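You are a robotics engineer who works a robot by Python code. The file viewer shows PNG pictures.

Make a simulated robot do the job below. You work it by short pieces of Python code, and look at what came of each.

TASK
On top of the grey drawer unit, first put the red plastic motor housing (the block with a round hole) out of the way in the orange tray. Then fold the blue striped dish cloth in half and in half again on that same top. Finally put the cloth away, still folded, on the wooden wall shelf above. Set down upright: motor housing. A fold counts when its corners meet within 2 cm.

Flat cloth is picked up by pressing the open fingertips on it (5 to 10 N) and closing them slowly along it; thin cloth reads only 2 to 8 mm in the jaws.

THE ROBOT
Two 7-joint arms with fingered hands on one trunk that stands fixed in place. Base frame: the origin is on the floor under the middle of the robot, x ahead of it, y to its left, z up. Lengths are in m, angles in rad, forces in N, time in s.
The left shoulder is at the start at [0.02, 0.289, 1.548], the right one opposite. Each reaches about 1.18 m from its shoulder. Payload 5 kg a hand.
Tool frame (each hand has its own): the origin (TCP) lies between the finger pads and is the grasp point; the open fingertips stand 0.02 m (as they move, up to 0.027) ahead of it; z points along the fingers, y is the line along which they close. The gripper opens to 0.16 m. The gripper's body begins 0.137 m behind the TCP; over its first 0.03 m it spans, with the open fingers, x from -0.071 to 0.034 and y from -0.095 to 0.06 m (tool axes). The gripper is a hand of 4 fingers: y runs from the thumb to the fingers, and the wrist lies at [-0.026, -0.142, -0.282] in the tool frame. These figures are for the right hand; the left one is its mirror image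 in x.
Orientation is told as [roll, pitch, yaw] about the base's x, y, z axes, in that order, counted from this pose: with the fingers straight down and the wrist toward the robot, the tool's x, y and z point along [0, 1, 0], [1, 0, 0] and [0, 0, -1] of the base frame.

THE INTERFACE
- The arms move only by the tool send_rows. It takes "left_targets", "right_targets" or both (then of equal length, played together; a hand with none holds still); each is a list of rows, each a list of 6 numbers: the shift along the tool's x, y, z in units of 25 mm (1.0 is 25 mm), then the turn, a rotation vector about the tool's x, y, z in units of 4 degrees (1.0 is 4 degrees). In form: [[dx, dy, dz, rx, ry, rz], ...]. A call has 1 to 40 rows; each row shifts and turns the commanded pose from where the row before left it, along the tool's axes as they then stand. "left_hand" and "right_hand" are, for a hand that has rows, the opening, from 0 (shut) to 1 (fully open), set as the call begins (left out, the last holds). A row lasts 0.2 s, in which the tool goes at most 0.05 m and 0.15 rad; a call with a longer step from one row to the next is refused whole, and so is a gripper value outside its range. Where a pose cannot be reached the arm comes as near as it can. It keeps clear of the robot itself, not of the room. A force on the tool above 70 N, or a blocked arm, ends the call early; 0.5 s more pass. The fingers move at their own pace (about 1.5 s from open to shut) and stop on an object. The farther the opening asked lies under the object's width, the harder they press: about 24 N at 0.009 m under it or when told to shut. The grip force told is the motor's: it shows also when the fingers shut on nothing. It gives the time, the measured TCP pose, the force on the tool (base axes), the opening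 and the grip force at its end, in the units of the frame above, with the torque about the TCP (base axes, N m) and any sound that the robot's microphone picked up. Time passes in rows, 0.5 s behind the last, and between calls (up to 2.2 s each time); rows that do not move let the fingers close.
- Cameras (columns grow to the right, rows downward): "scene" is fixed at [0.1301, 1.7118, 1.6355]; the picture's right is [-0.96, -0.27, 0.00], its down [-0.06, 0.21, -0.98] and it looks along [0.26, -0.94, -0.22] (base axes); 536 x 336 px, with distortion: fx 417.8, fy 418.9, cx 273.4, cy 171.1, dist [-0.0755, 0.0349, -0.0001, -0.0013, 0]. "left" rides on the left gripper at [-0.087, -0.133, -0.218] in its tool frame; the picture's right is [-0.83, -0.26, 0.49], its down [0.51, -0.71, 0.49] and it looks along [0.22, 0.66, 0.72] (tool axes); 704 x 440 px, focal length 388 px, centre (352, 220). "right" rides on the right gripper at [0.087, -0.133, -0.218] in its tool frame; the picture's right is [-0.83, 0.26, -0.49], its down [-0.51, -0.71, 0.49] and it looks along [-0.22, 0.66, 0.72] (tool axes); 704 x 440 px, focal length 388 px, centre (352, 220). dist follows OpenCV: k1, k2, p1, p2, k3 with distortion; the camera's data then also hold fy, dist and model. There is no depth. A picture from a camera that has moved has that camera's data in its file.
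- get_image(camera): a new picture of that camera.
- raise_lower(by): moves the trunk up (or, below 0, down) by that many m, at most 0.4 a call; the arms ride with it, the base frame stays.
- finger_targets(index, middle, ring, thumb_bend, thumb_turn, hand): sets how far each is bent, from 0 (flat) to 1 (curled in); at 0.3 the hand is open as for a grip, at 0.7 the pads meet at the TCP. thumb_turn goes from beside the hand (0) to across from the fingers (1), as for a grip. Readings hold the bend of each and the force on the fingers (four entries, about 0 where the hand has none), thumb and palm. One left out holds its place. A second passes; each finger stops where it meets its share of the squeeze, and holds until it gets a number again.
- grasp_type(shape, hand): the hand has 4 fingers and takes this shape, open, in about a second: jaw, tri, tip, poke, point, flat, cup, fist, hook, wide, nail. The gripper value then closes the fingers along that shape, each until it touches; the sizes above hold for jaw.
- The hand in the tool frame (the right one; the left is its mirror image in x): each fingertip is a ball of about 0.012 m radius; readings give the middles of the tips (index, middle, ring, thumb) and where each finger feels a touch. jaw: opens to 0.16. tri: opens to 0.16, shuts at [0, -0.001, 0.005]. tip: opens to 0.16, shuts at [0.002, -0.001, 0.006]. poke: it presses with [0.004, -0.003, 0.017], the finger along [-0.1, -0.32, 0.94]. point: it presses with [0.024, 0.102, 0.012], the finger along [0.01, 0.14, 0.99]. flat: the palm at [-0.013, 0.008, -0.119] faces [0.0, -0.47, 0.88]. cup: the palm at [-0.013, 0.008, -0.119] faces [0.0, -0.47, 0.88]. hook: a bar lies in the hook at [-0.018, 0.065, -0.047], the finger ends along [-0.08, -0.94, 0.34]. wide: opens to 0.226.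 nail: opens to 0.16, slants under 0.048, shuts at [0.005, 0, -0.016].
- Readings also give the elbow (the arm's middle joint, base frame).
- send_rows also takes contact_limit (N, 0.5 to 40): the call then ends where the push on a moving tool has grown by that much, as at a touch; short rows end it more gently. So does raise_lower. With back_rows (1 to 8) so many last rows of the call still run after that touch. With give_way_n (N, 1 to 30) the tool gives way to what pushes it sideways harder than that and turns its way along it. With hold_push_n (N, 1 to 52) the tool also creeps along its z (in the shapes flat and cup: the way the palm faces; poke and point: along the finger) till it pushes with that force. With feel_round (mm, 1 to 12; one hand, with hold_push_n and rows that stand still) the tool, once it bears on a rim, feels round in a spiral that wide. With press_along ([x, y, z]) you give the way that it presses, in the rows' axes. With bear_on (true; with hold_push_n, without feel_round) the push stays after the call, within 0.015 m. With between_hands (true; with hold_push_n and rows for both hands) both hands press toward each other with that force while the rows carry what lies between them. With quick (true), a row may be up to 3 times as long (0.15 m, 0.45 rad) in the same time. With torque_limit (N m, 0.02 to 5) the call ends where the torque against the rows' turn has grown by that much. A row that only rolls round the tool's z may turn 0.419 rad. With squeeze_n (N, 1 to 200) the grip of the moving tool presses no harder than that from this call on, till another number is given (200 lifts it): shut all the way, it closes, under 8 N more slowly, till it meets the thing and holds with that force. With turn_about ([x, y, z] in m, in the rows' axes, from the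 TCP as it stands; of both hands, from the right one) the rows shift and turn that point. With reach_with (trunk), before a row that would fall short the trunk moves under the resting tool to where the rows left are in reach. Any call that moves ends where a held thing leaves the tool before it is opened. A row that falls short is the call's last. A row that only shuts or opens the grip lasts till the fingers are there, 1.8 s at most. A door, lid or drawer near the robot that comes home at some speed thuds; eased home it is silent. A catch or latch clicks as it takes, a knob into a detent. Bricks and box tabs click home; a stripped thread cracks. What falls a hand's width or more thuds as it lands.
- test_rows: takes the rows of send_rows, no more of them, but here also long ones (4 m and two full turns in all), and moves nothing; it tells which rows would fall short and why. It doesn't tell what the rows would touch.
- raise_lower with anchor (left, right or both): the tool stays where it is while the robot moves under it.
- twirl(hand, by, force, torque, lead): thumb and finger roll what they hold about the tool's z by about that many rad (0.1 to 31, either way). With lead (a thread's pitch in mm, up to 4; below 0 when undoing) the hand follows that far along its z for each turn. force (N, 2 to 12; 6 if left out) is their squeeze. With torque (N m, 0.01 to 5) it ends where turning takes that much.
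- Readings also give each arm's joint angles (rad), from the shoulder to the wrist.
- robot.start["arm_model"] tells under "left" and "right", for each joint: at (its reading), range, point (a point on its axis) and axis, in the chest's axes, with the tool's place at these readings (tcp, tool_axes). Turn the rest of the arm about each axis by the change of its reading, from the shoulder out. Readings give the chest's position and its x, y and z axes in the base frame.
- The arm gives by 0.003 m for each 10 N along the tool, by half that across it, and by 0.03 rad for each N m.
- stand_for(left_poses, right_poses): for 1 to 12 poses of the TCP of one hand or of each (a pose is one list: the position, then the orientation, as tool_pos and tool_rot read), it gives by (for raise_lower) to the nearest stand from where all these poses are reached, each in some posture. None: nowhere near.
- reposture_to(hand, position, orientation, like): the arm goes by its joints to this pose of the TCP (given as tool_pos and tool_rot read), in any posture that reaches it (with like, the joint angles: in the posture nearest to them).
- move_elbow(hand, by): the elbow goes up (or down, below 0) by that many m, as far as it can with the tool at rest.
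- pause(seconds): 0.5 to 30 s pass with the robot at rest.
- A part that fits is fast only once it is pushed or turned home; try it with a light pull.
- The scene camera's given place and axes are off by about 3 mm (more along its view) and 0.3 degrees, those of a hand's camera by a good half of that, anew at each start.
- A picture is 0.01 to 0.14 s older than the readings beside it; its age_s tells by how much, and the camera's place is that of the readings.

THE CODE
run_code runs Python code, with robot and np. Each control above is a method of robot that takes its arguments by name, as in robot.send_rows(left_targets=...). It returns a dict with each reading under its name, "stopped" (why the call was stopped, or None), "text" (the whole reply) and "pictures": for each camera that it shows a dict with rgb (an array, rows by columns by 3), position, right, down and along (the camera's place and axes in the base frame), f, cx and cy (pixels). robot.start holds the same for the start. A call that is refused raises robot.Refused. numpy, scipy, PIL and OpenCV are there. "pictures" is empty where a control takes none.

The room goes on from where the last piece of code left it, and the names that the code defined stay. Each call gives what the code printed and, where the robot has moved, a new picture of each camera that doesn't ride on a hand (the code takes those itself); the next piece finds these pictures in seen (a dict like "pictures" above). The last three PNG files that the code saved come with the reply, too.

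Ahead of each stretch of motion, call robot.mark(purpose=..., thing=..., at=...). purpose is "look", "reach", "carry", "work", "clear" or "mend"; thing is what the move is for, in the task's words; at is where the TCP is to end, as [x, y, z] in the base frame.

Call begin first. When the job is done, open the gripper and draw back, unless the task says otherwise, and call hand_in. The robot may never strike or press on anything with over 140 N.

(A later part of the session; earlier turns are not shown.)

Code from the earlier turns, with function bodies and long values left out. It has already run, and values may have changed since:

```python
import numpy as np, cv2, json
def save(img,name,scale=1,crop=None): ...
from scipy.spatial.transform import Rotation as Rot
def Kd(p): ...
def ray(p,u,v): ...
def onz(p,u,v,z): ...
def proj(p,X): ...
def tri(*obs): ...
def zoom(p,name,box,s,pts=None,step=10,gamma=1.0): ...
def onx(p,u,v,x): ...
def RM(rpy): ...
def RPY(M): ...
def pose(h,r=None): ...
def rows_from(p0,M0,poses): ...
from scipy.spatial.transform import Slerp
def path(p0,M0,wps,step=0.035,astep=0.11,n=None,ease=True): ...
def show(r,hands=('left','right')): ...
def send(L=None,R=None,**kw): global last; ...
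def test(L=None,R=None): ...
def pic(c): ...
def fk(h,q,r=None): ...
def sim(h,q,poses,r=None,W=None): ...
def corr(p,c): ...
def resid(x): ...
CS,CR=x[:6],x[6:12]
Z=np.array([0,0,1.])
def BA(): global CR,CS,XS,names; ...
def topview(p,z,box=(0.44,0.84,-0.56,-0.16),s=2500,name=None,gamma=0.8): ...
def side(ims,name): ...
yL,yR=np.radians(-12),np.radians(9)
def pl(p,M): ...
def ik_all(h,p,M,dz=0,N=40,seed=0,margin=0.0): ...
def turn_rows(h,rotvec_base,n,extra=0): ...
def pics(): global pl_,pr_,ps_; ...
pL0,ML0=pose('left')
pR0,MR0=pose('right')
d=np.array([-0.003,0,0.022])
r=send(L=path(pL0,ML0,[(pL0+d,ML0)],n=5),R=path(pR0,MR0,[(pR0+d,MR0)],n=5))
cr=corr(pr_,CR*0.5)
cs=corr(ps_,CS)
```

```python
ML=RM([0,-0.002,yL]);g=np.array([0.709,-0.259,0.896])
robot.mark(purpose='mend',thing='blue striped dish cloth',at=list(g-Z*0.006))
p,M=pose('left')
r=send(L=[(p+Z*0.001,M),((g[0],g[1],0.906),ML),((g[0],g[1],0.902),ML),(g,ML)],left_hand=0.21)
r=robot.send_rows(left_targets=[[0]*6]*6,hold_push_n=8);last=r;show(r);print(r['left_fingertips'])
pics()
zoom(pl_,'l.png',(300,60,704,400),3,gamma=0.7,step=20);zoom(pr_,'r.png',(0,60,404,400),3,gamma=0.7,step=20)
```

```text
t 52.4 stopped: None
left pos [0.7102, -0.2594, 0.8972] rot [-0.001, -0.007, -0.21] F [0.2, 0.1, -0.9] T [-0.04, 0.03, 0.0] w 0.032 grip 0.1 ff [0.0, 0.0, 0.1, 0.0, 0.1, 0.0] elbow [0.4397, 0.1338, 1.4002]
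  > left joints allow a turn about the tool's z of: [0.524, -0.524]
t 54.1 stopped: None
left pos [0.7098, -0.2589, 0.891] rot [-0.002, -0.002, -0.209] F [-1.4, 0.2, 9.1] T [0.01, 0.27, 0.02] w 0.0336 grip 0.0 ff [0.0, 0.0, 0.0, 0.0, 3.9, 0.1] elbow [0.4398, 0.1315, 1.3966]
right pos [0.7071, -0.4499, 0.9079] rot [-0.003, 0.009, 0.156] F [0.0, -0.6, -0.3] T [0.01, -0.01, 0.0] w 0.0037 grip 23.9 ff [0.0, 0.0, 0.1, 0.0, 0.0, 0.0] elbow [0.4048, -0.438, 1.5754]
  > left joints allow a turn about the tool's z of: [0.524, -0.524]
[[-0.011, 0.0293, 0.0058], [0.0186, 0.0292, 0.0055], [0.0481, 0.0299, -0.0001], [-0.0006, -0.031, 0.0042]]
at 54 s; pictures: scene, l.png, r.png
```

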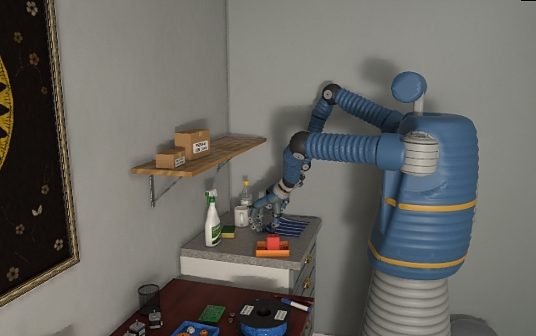

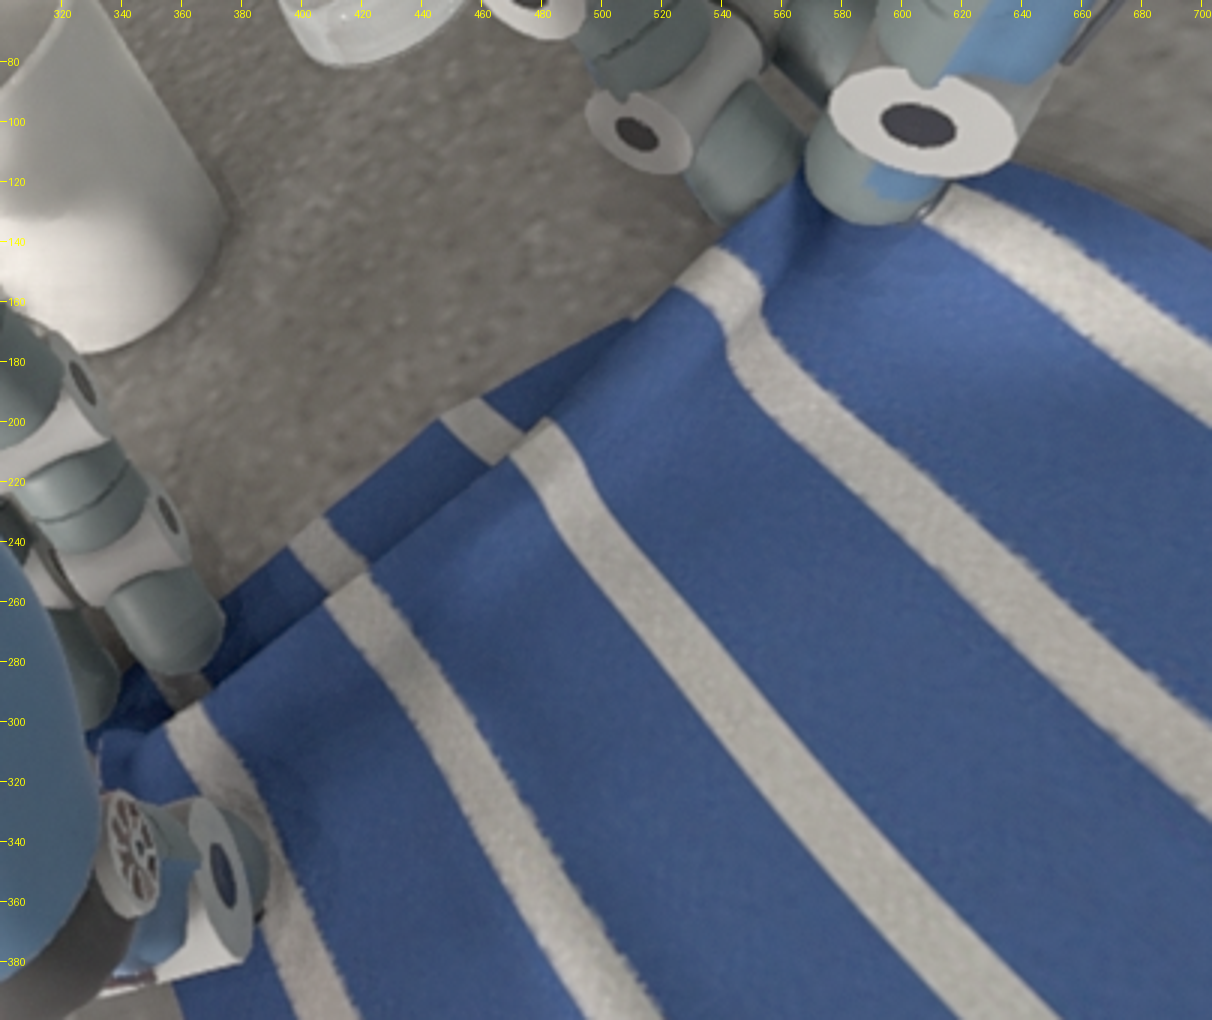

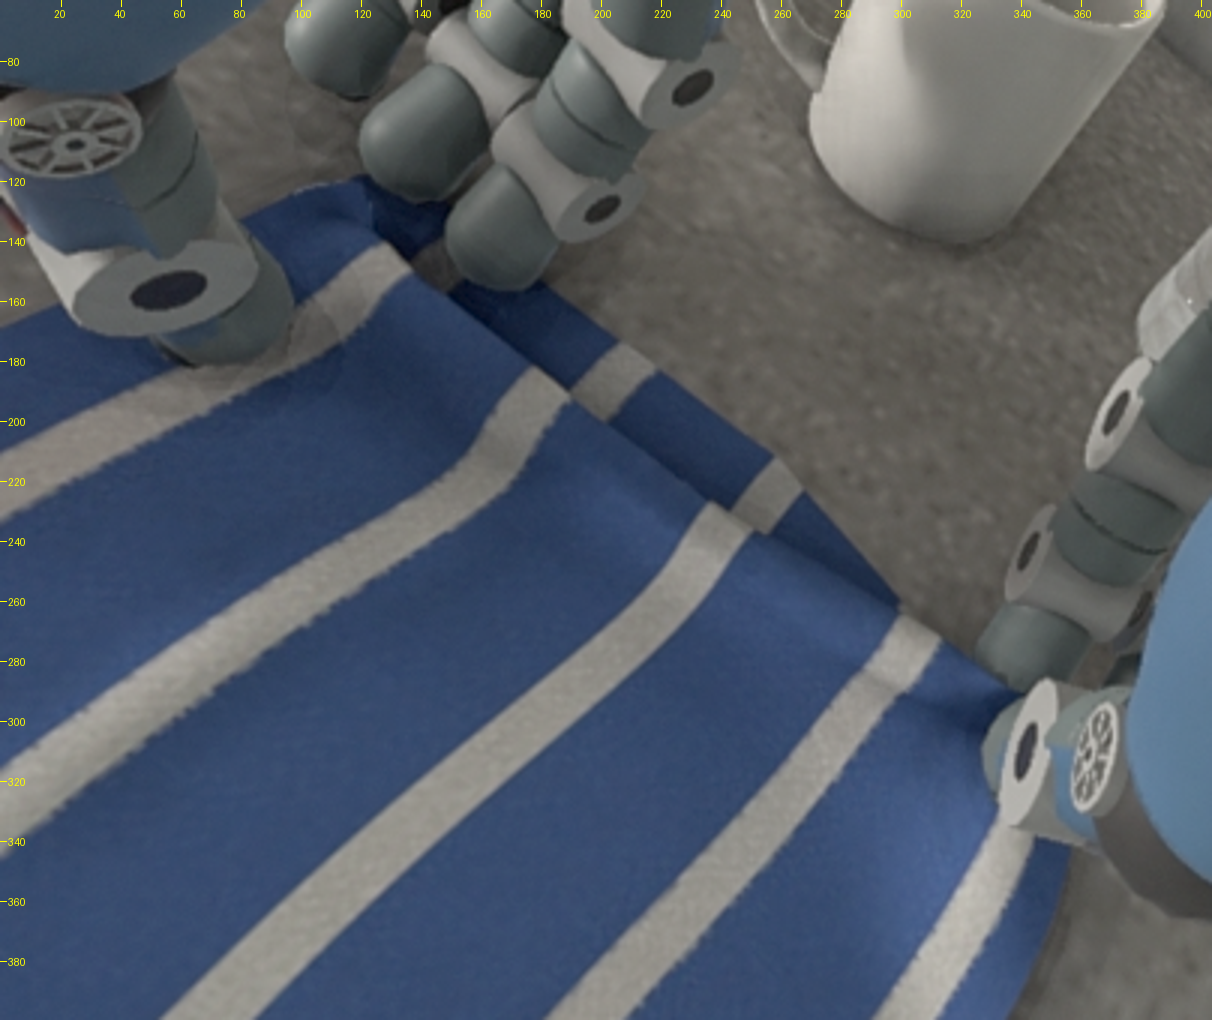

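```python
r=robot.send_rows(left_targets=turn_rows('left',pose('left')[1][:,0]*0.014,1,3),hold_push_n=8);last=r;show(r,['left'])
r=robot.send_rows(left_targets=[[0]*6]*4,left_hand=0.11,hold_push_n=8);last=r;show(r,['left']);print(r['left_fingertips'])
pa_=pic('right')
r=robot.send_rows(left_targets=[[0]*6]*5,left_hand=0,hold_push_n=6);last=r;show(r);print(r['left_fingertips'])
pics()
zoom(pl_,'l.png',(300,60,704,400),3,gamma=0.7,step=20);zoom(pr_,'r.png',(0,60,404,400),3,gamma=0.7,step=20);zoom(pa_,'r0.png',(0,60,280,260),4,gamma=0.7,step=20)
```

```text
t 55.6 stopped: None
left pos [0.7101, -0.2606, 0.8916] rot [-0.002, 0.0, -0.209] F [-1.0, -1.5, 7.9] T [-0.13, -0.2, -0.05] w 0.0335 grip 0.0 ff [1.2, 0.1, 0.1, 0.0, 0.0, 0.0] elbow [0.4398, 0.1315, 1.3966]
  > left joints allow a turn about the tool's z of: [0.524, -0.524]
t 57.0 stopped: None
left pos [0.7101, -0.2593, 0.8898] rot [-0.003, 0.004, -0.209] F [0.1, 0.4, 7.5] T [-0.06, -0.08, 0.03] w 0.0145 grip 3.7 ff [0.1, 0.0, 0.0, 0.1, 0.3, 0.1] elbow [0.4369, 0.1276, 1.3931]
  > left joints allow a turn about the tool's z of: [0.524, -0.524]
[[-0.0098, 0.013, 0.0049], [0.0192, 0.0178, 0.0055], [0.0483, 0.0146, -0.0002], [-0.0008, -0.0142, 0.0019]]
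t 59.5 stopped: None
left pos [0.7105, -0.2598, 0.8909] rot [-0.003, 0.006, -0.209] F [0.1, 0.9, 6.7] T [-0.06, -0.06, 0.03] w 0.0041 grip 24.2 ff [0.0, 0.0, 0.0, 0.0, 0.0, 0.1] elbow [0.4404, 0.129, 1.3935]
right pos [0.7073, -0.4496, 0.9079] rot [-0.003, 0.009, 0.156] F [-0.1, 1.2, 0.4] T [0.01, 0.05, 0.05] w 0.0037 grip 23.9 ff [0.1, 0.0, 0.1, 0.0, 0.0, 0.1] elbow [0.4016, -0.4383, 1.5757]
  > left joints allow a turn about the tool's z of: [0.524, -0.524]
[[-0.0118, 0.0113, 0.0058], [0.0192, 0.0084, 0.004], [0.0481, 0.0082, 0.0005], [-0.0003, -0.0109, 0.0033]]
at 60 s; pictures: scene, l.png, r.png, r0.png
```

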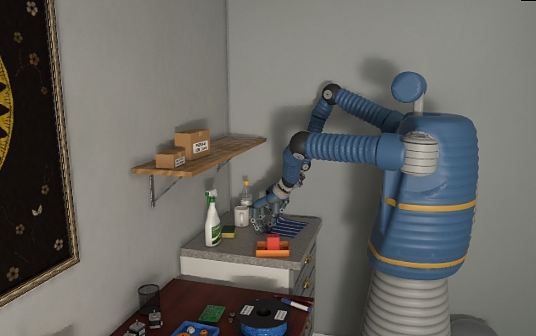

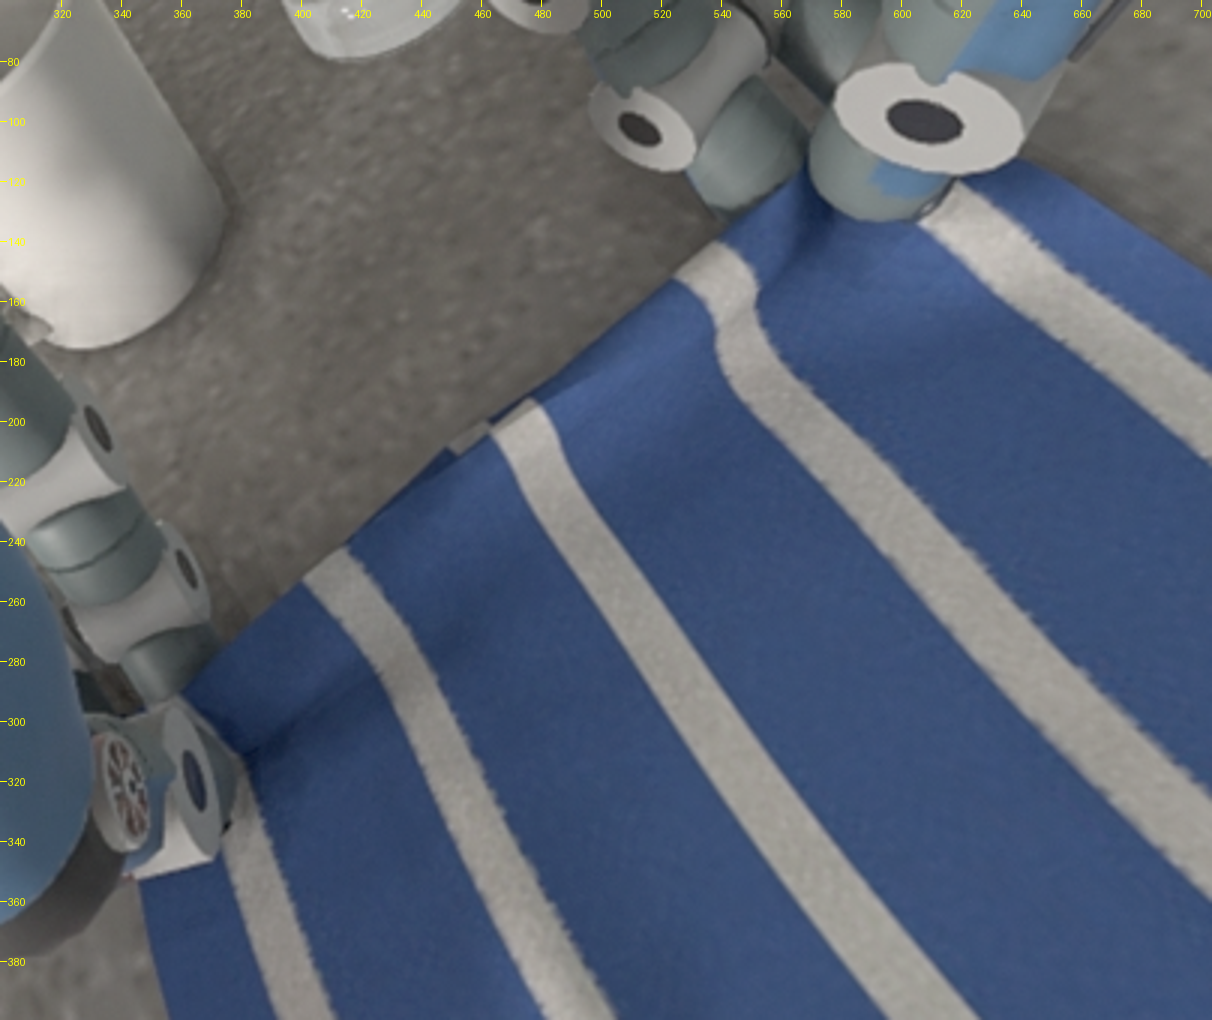

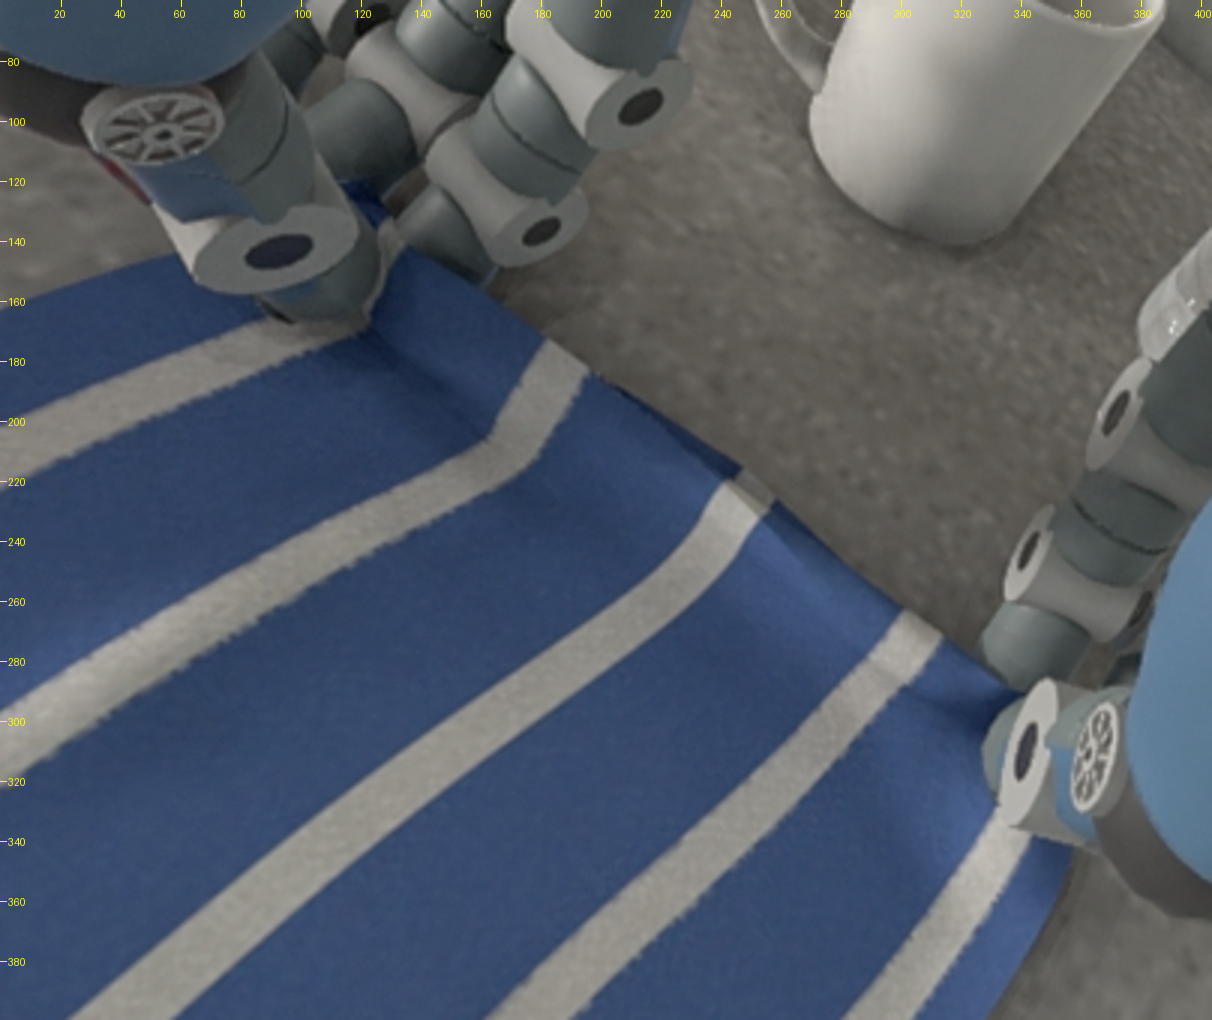

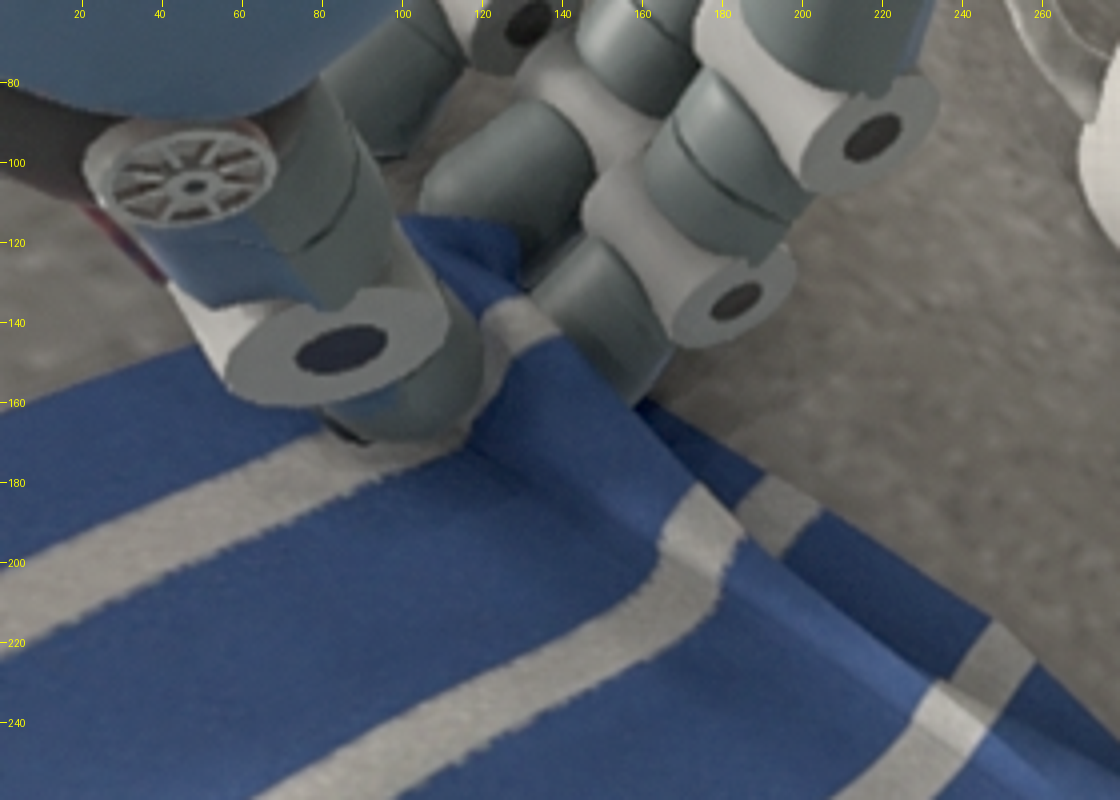

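```python
cs=corr(ps_,CS);zoom(ps_,'s0.png',(270,205,325,250),16)
pL0,ML0=pose('left');pR0,MR0=pose('right')
ML=RM([0,0,yL]);MR=RM([0,0,yR])
aL=np.array([0.710,-0.2595,0.891]);aR=np.array([0.709,-0.4495,0.891])
robot.mark(purpose='work',thing='blue striped dish cloth',at=list(aR+[-0.06,0,0.078]))
dd=[(0,0,0.004),(-0.001,0,0.011),(-0.004,0,0.02),(-0.009,0,0.03),(-0.016,0,0.041),(-0.024,0,0.051),(-0.033,0,0.060),(-0.042,0,0.068),(-0.051,0,0.074),(-0.058,0,0.077)]
PL=[(aL+d,ML) for d in dd];PR=[(np.r_[(aR+d)[0]-(0.002 if i<3 else 0),aR[1],max((aR+d)[2],pR0[2]+0.001*(i+1))],MR) for i,d in enumerate(dd)]
r=send(L=PL,R=PR);print(r['left_fingertips'],r['right_fingertips'],r['left_joint angles'])
pics();zoom(ps_,'s.png',(245,185,325,255),12)
```

```text
t 62.8 stopped: None
left pos [0.6503, -0.2585, 0.9647] rot [0.006, -0.001, -0.207] F [-0.8, -0.7, 0.2] T [0.0, -0.01, -0.02] w 0.0037 grip 23.5 ff [0.0, 0.0, 0.0, 0.0, 0.0, 0.0] elbow [0.4391, 0.1453, 1.4728]
right pos [0.6506, -0.4486, 0.9688] rot [0.0, 0.0, 0.157] F [-0.7, 0.0, -0.3] T [0.02, -0.01, 0.03] w 0.0037 grip 24.3 ff [0.0, 0.0, 0.1, 0.0, 0.1, 0.0] elbow [0.3681, -0.4339, 1.6415]
  > left joints allow a turn about the tool's z of: [0.698, -0.698]
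  > right joints allow a turn about the tool's z of: [1.222, -0.175]
[[-0.0118, 0.0113, 0.0058], [0.0202, 0.0088, 0.0043], [0.0481, 0.0082, 0.0005], [-0.0004, -0.0099, 0.003]] [[0.0106, 0.0117, 0.0068], [-0.0186, 0.0077, 0.0041], [-0.048, 0.0075, 0.0014], [-0.0002, -0.0104, 0.0026]] [1.794, -0.265, 0.96, 1.391, -1.984, -0.93, 1.744]
at 64 s; pictures: scene, l.png, r.png, s.png
```

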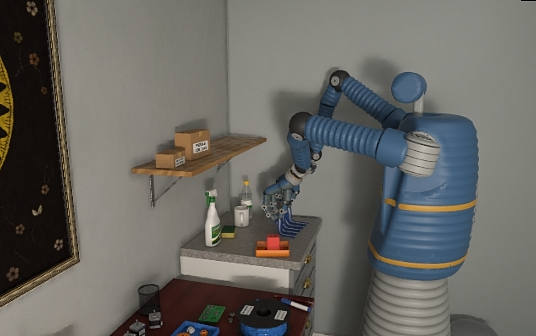

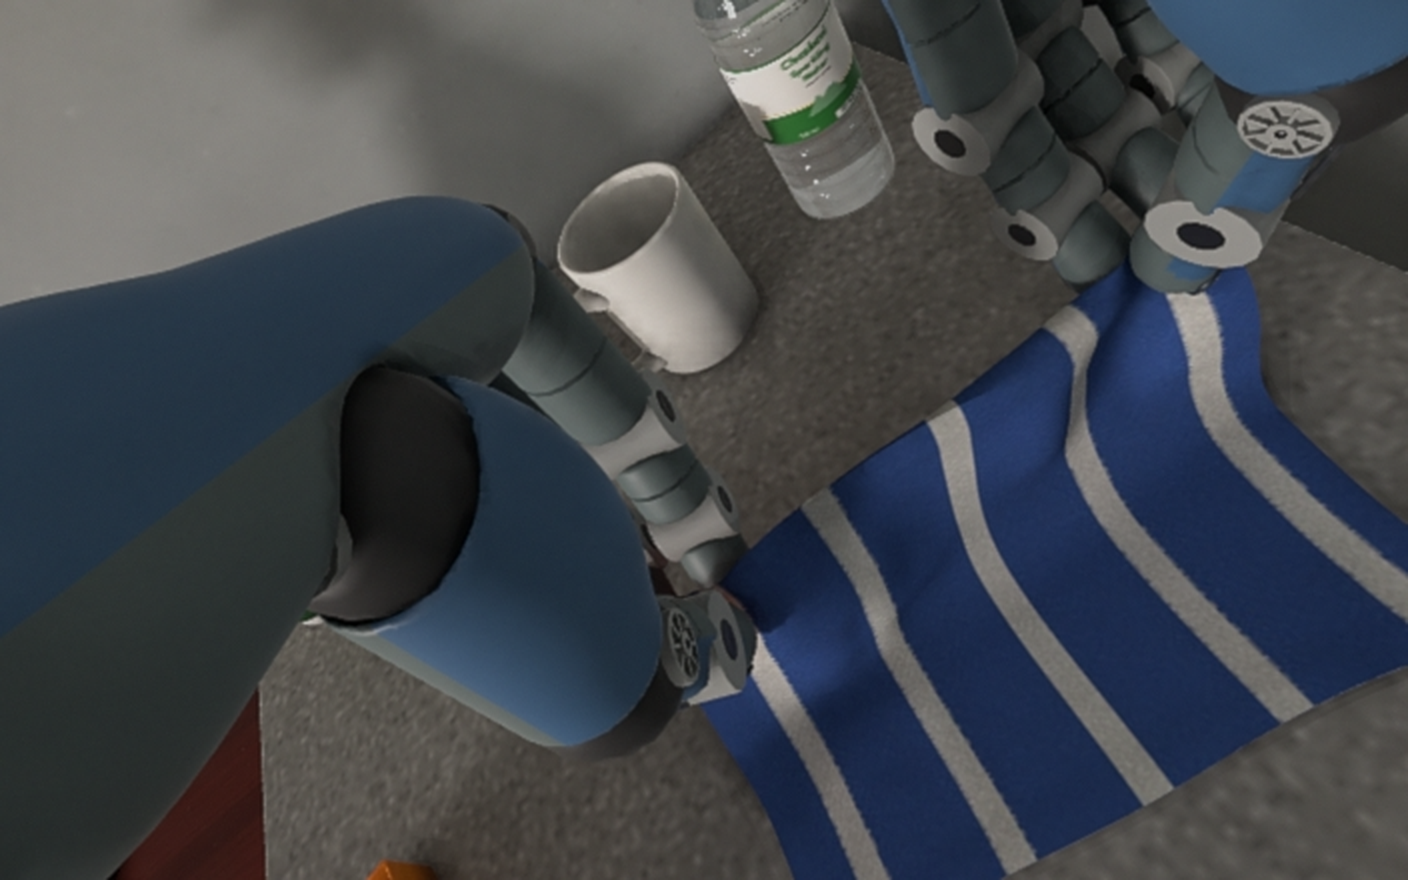

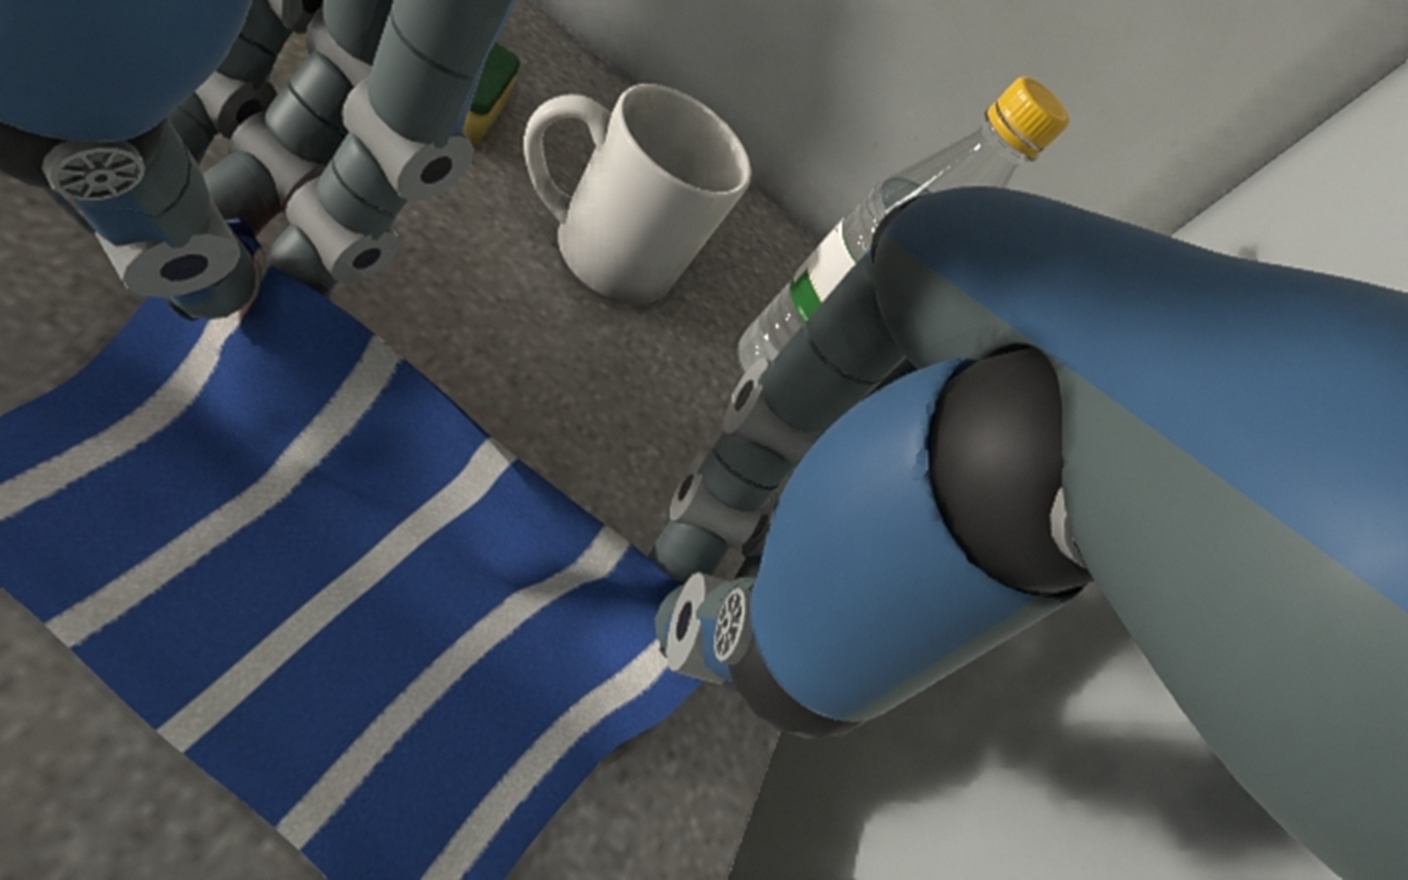

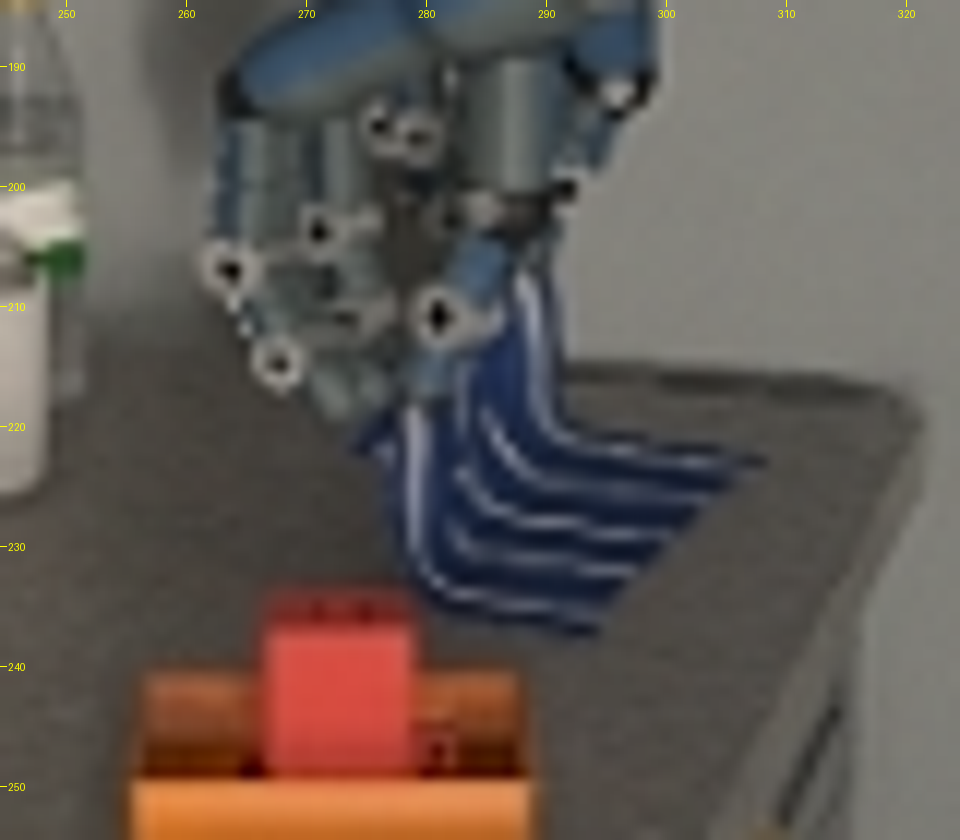

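```python
cr=corr(pr_,CR*0.5);cs=corr(ps_,CS)
print('near',onz(cs,294.5,237.2,0.873),onz(cs,308.5,222.8,0.873))
side([topview(pl_,0.873,box=(0.48,0.76,-0.52,-0.18),s=2300),topview(cr,0.873,box=(0.48,0.76,-0.52,-0.18),s=2300)],'t.png')
def ony(p,u,v,y):
    o,r=ray(p,u,v); return o+r*(y-o[1])/r[1]
print('left side edge',[ony(cs,*uv,-0.232) for uv in [(274,222),(277.5,219),(277,226),(277.7,232)]])
print('right side edge',[ony(cs,*uv,-0.475) for uv in [(290.3,207),(291.5,215),(291.5,219.5),(296,221)]])
```

```text
near [ 0.5513 -0.2117  0.873 ] [ 0.5245 -0.4435  0.873 ]
left side edge [array([ 0.6632, -0.232 ,  0.9355]), array([ 0.6449, -0.232 ,  0.9531]), array([ 0.6474, -0.232 ,  0.9156]), array([ 0.6436, -0.232 ,  0.8839])]
right side edge [array([ 0.6355, -0.475 ,  0.9449]), array([ 0.6281, -0.475 ,  0.8987]), array([ 0.6277, -0.475 ,  0.8722]), array([ 0.6017, -0.475 ,  0.8658])]
at 64 s; pictures: t.png
```

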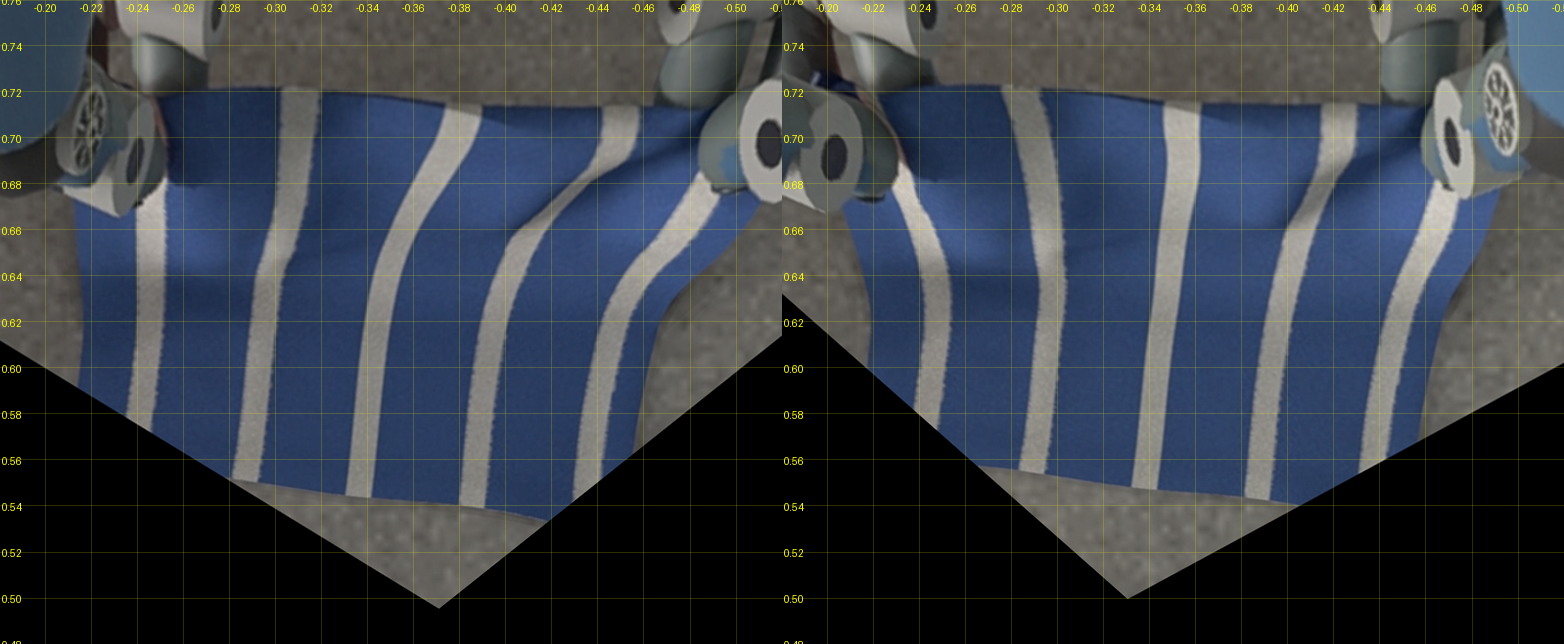

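```python
Rf=Rot.from_euler('xyz',[0,np.radians(-35),np.radians(-6)]).as_matrix()
MLf,MRf=Rf@ML,Rf@MR
fL=np.array([0.626,-0.2455,0.915]);fR=np.array([0.587,-0.4325,0.915])
pL0,ML0=pose('left');pR0,MR0=pose('right')
def mid(A,B,t): return Slerp([0,1],Rot.from_matrix([A,B]))(t).as_matrix()
PL=path(pL0,ML0,[((0.630,-0.250,0.955),mid(ML0,MLf,0.55)),(fL,MLf)],n=12)
PR=path(pR0,MR0,[((0.603,-0.438,0.958),mid(MR0,MRf,0.55)),(fR,MRf)],n=12)
print([round(float(np.linalg.norm(a_[0]-b_[0])),3) for a_,b_ in zip(PL,PR)])
print(sim('right',last['right_joint angles'],PR)[-1])
ret=lambda p,M:[(p-M[:,2]*0.05+Z*0.02,M)]
test(L=PL+ret(fL,MLf),R=PR+ret(fR,MRf))
```

```text
[0.19, 0.19, 0.19, 0.19, 0.19, 0.19, 0.19, 0.19, 0.191, 0.191, 0.191, 0.191]
(array([ 1.8139,  0.3573, -0.2027,  2.1608, -0.4032,  1.6287, -0.1324]), array([ 0.4321, -0.4548,  1.4635]))
every row is in reach
left fingertips at the last pose, as now bent (base frame): [[0.607, -0.258, 0.977], [0.612, -0.227, 0.98], [0.617, -0.2, 0.986], [0.592, -0.241, 0.968]]
right fingertips at the last pose, as now bent (base frame): [[0.571, -0.418, 0.975], [0.568, -0.448, 0.977], [0.566, -0.477, 0.982], [0.551, -0.431, 0.967]]
at 67 s; pictures: scene
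```

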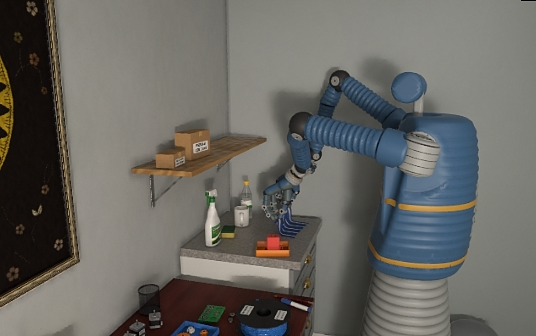

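```python
robot.mark(purpose='work',thing='blue striped dish cloth',at=list(fR))
r=send(L=PL,R=PR);print(r['left_joint angles'],r['right_joint angles'])
pics();zoom(ps_,'s.png',(255,185,335,255),12,gamma=0.75)
```

```text
t 71.4 stopped: None
left pos [0.6263, -0.2478, 0.9158] rot [0.136, -0.589, -0.355] F [-0.6, -0.2, 0.2] T [0.04, 0.01, 0.01] w 0.0037 grip 23.9 ff [0.0, 0.0, 0.0, 0.0, 0.0, 0.0] elbow [0.4316, 0.1095, 1.3828]
right pos [0.5873, -0.4326, 0.9129] rot [-0.111, -0.61, 0.086] F [0.7, 0.2, 0.2] T [0.01, -0.03, 0.0] w 0.0018 grip 23.4 ff [0.0, 0.0, 0.0, 0.0, 0.0, 0.0] elbow [0.4286, -0.4547, 1.4641]
  > left joints allow a turn about the tool's z of: [0.175, -1.047]
  > right joints allow a turn about the tool's z of: [6.283, -3.665]
[1.599, -0.358, 0.749, 1.616, -2.82, -1.435, 2.288] [1.815, 0.365, -0.202, 2.183, -0.408, 1.66, -0.148]
at 73 s; pictures: scene, l.png, r.png, s.png
```

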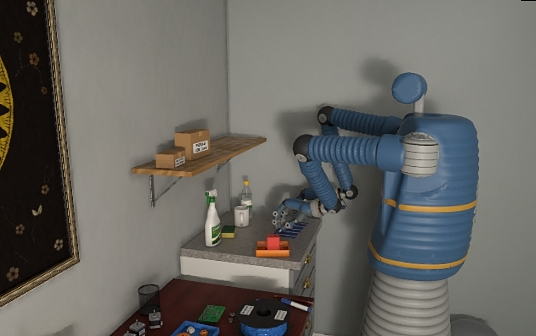

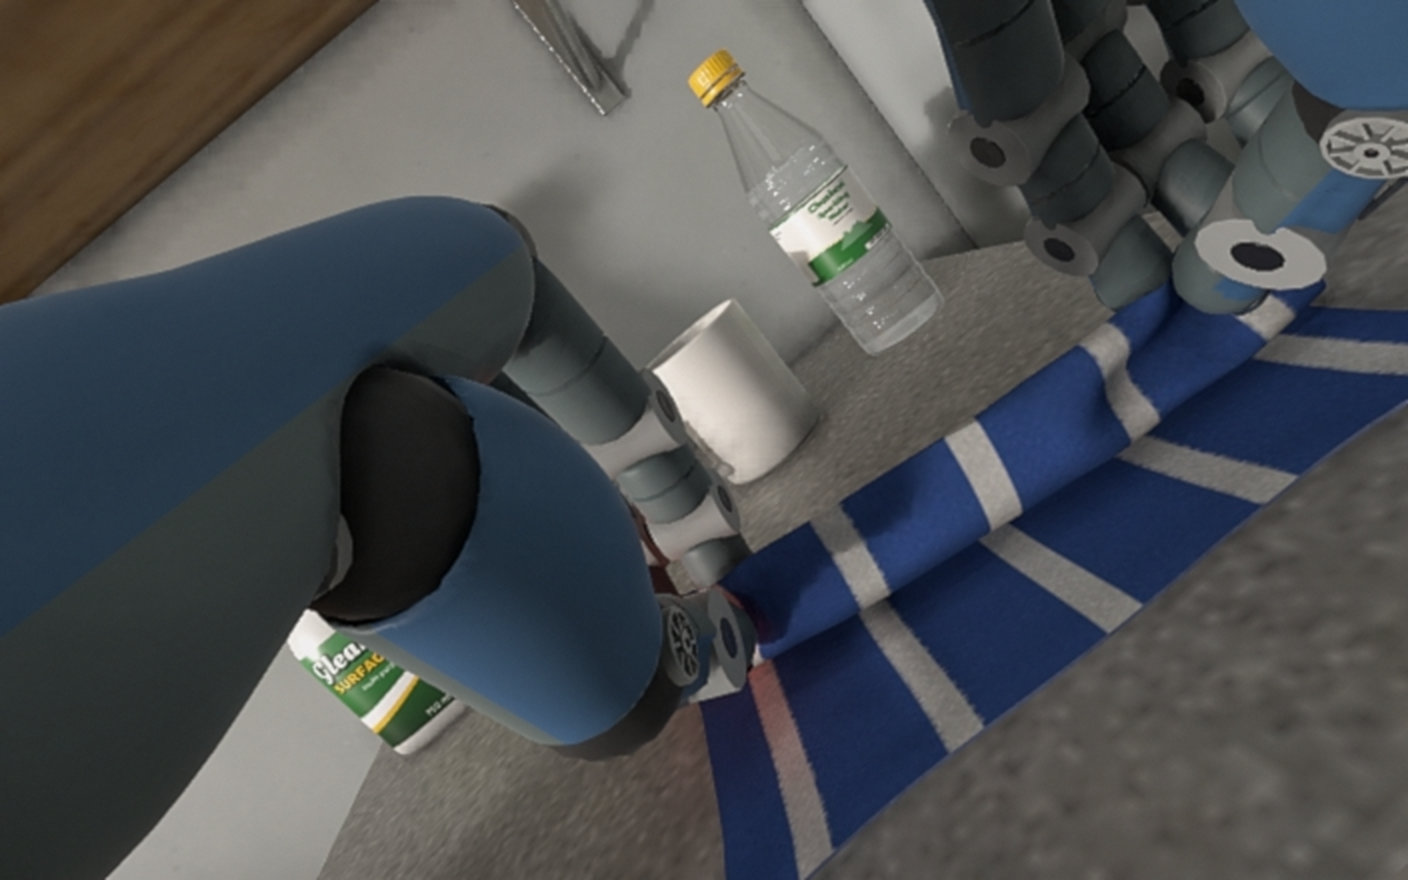

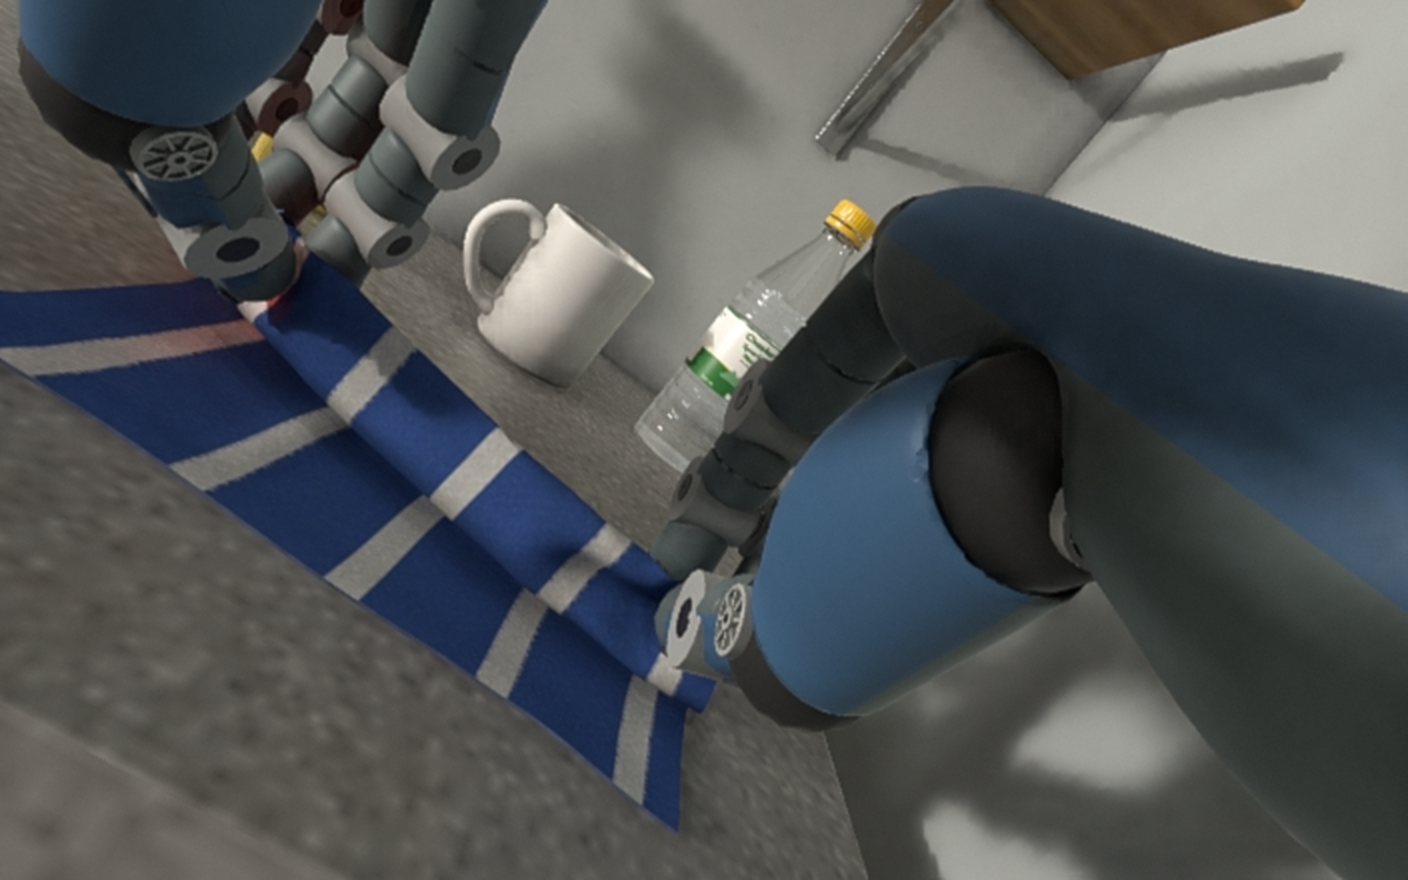

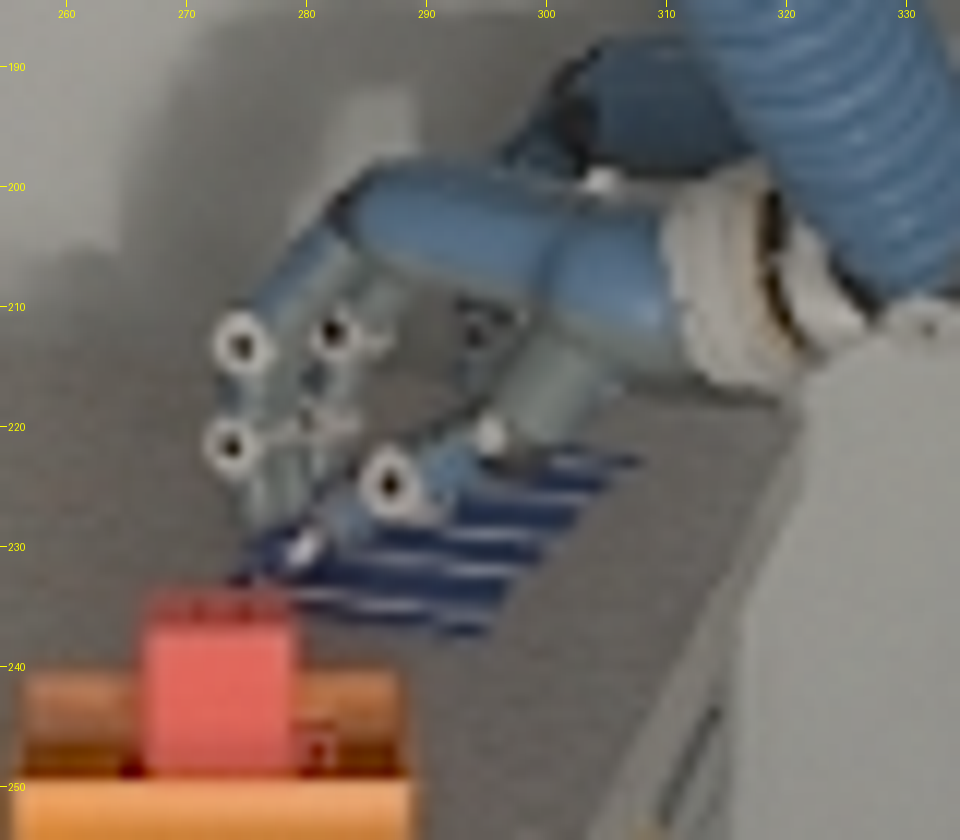

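```python
cr=corr(pr_,CR*0.5)
for n,a_,b_ in [('apex2',(404/2,338/2),(824/2,513/2)),('apex3',(512/2,438/2),(961/2,427/2)),('apex4',(619/2,533/2),(1097/2,333/2)),('near2',(188/2,478/2),(966/2,738/2)),('near3',(343/2,590/2),(1125/2,620/2)),('near4',(493/2,688/2),(1277/2,493/2))]:
    print(n,tri((cr,*a_),(pl_,*b_)))
print('NR',onz(cr,677/2,831/2,0.873),'right bend',onz(cr,708/2,710/2,0.885))
zoom(pl_,'l.png',(330,100,704,440),3,gamma=0.7,step=20);zoom(pr_,'r.png',(0,100,380,440),3,gamma=0.7,step=20)
```

```text
apex2 (array([ 0.6239, -0.3001,  0.9138]), [0.002, 0.002])
apex3 (array([ 0.6063, -0.3499,  0.9124]), [0.0023, 0.0023])
apex4 (array([ 0.5951, -0.3978,  0.9106]), [0.002, 0.002])
near2 (array([ 0.5567, -0.2849,  0.8667]), [0.0025, 0.0025])
near3 (array([ 0.5508, -0.3363,  0.8661]), [0.0025, 0.0025])
near4 (array([ 0.5484, -0.3874,  0.866 ]), [0.0025, 0.0025])
NR [ 0.5301 -0.4524  0.873 ] right bend [ 0.5771 -0.4577  0.885 ]
at 73 s; pictures: l.png, r.png
```

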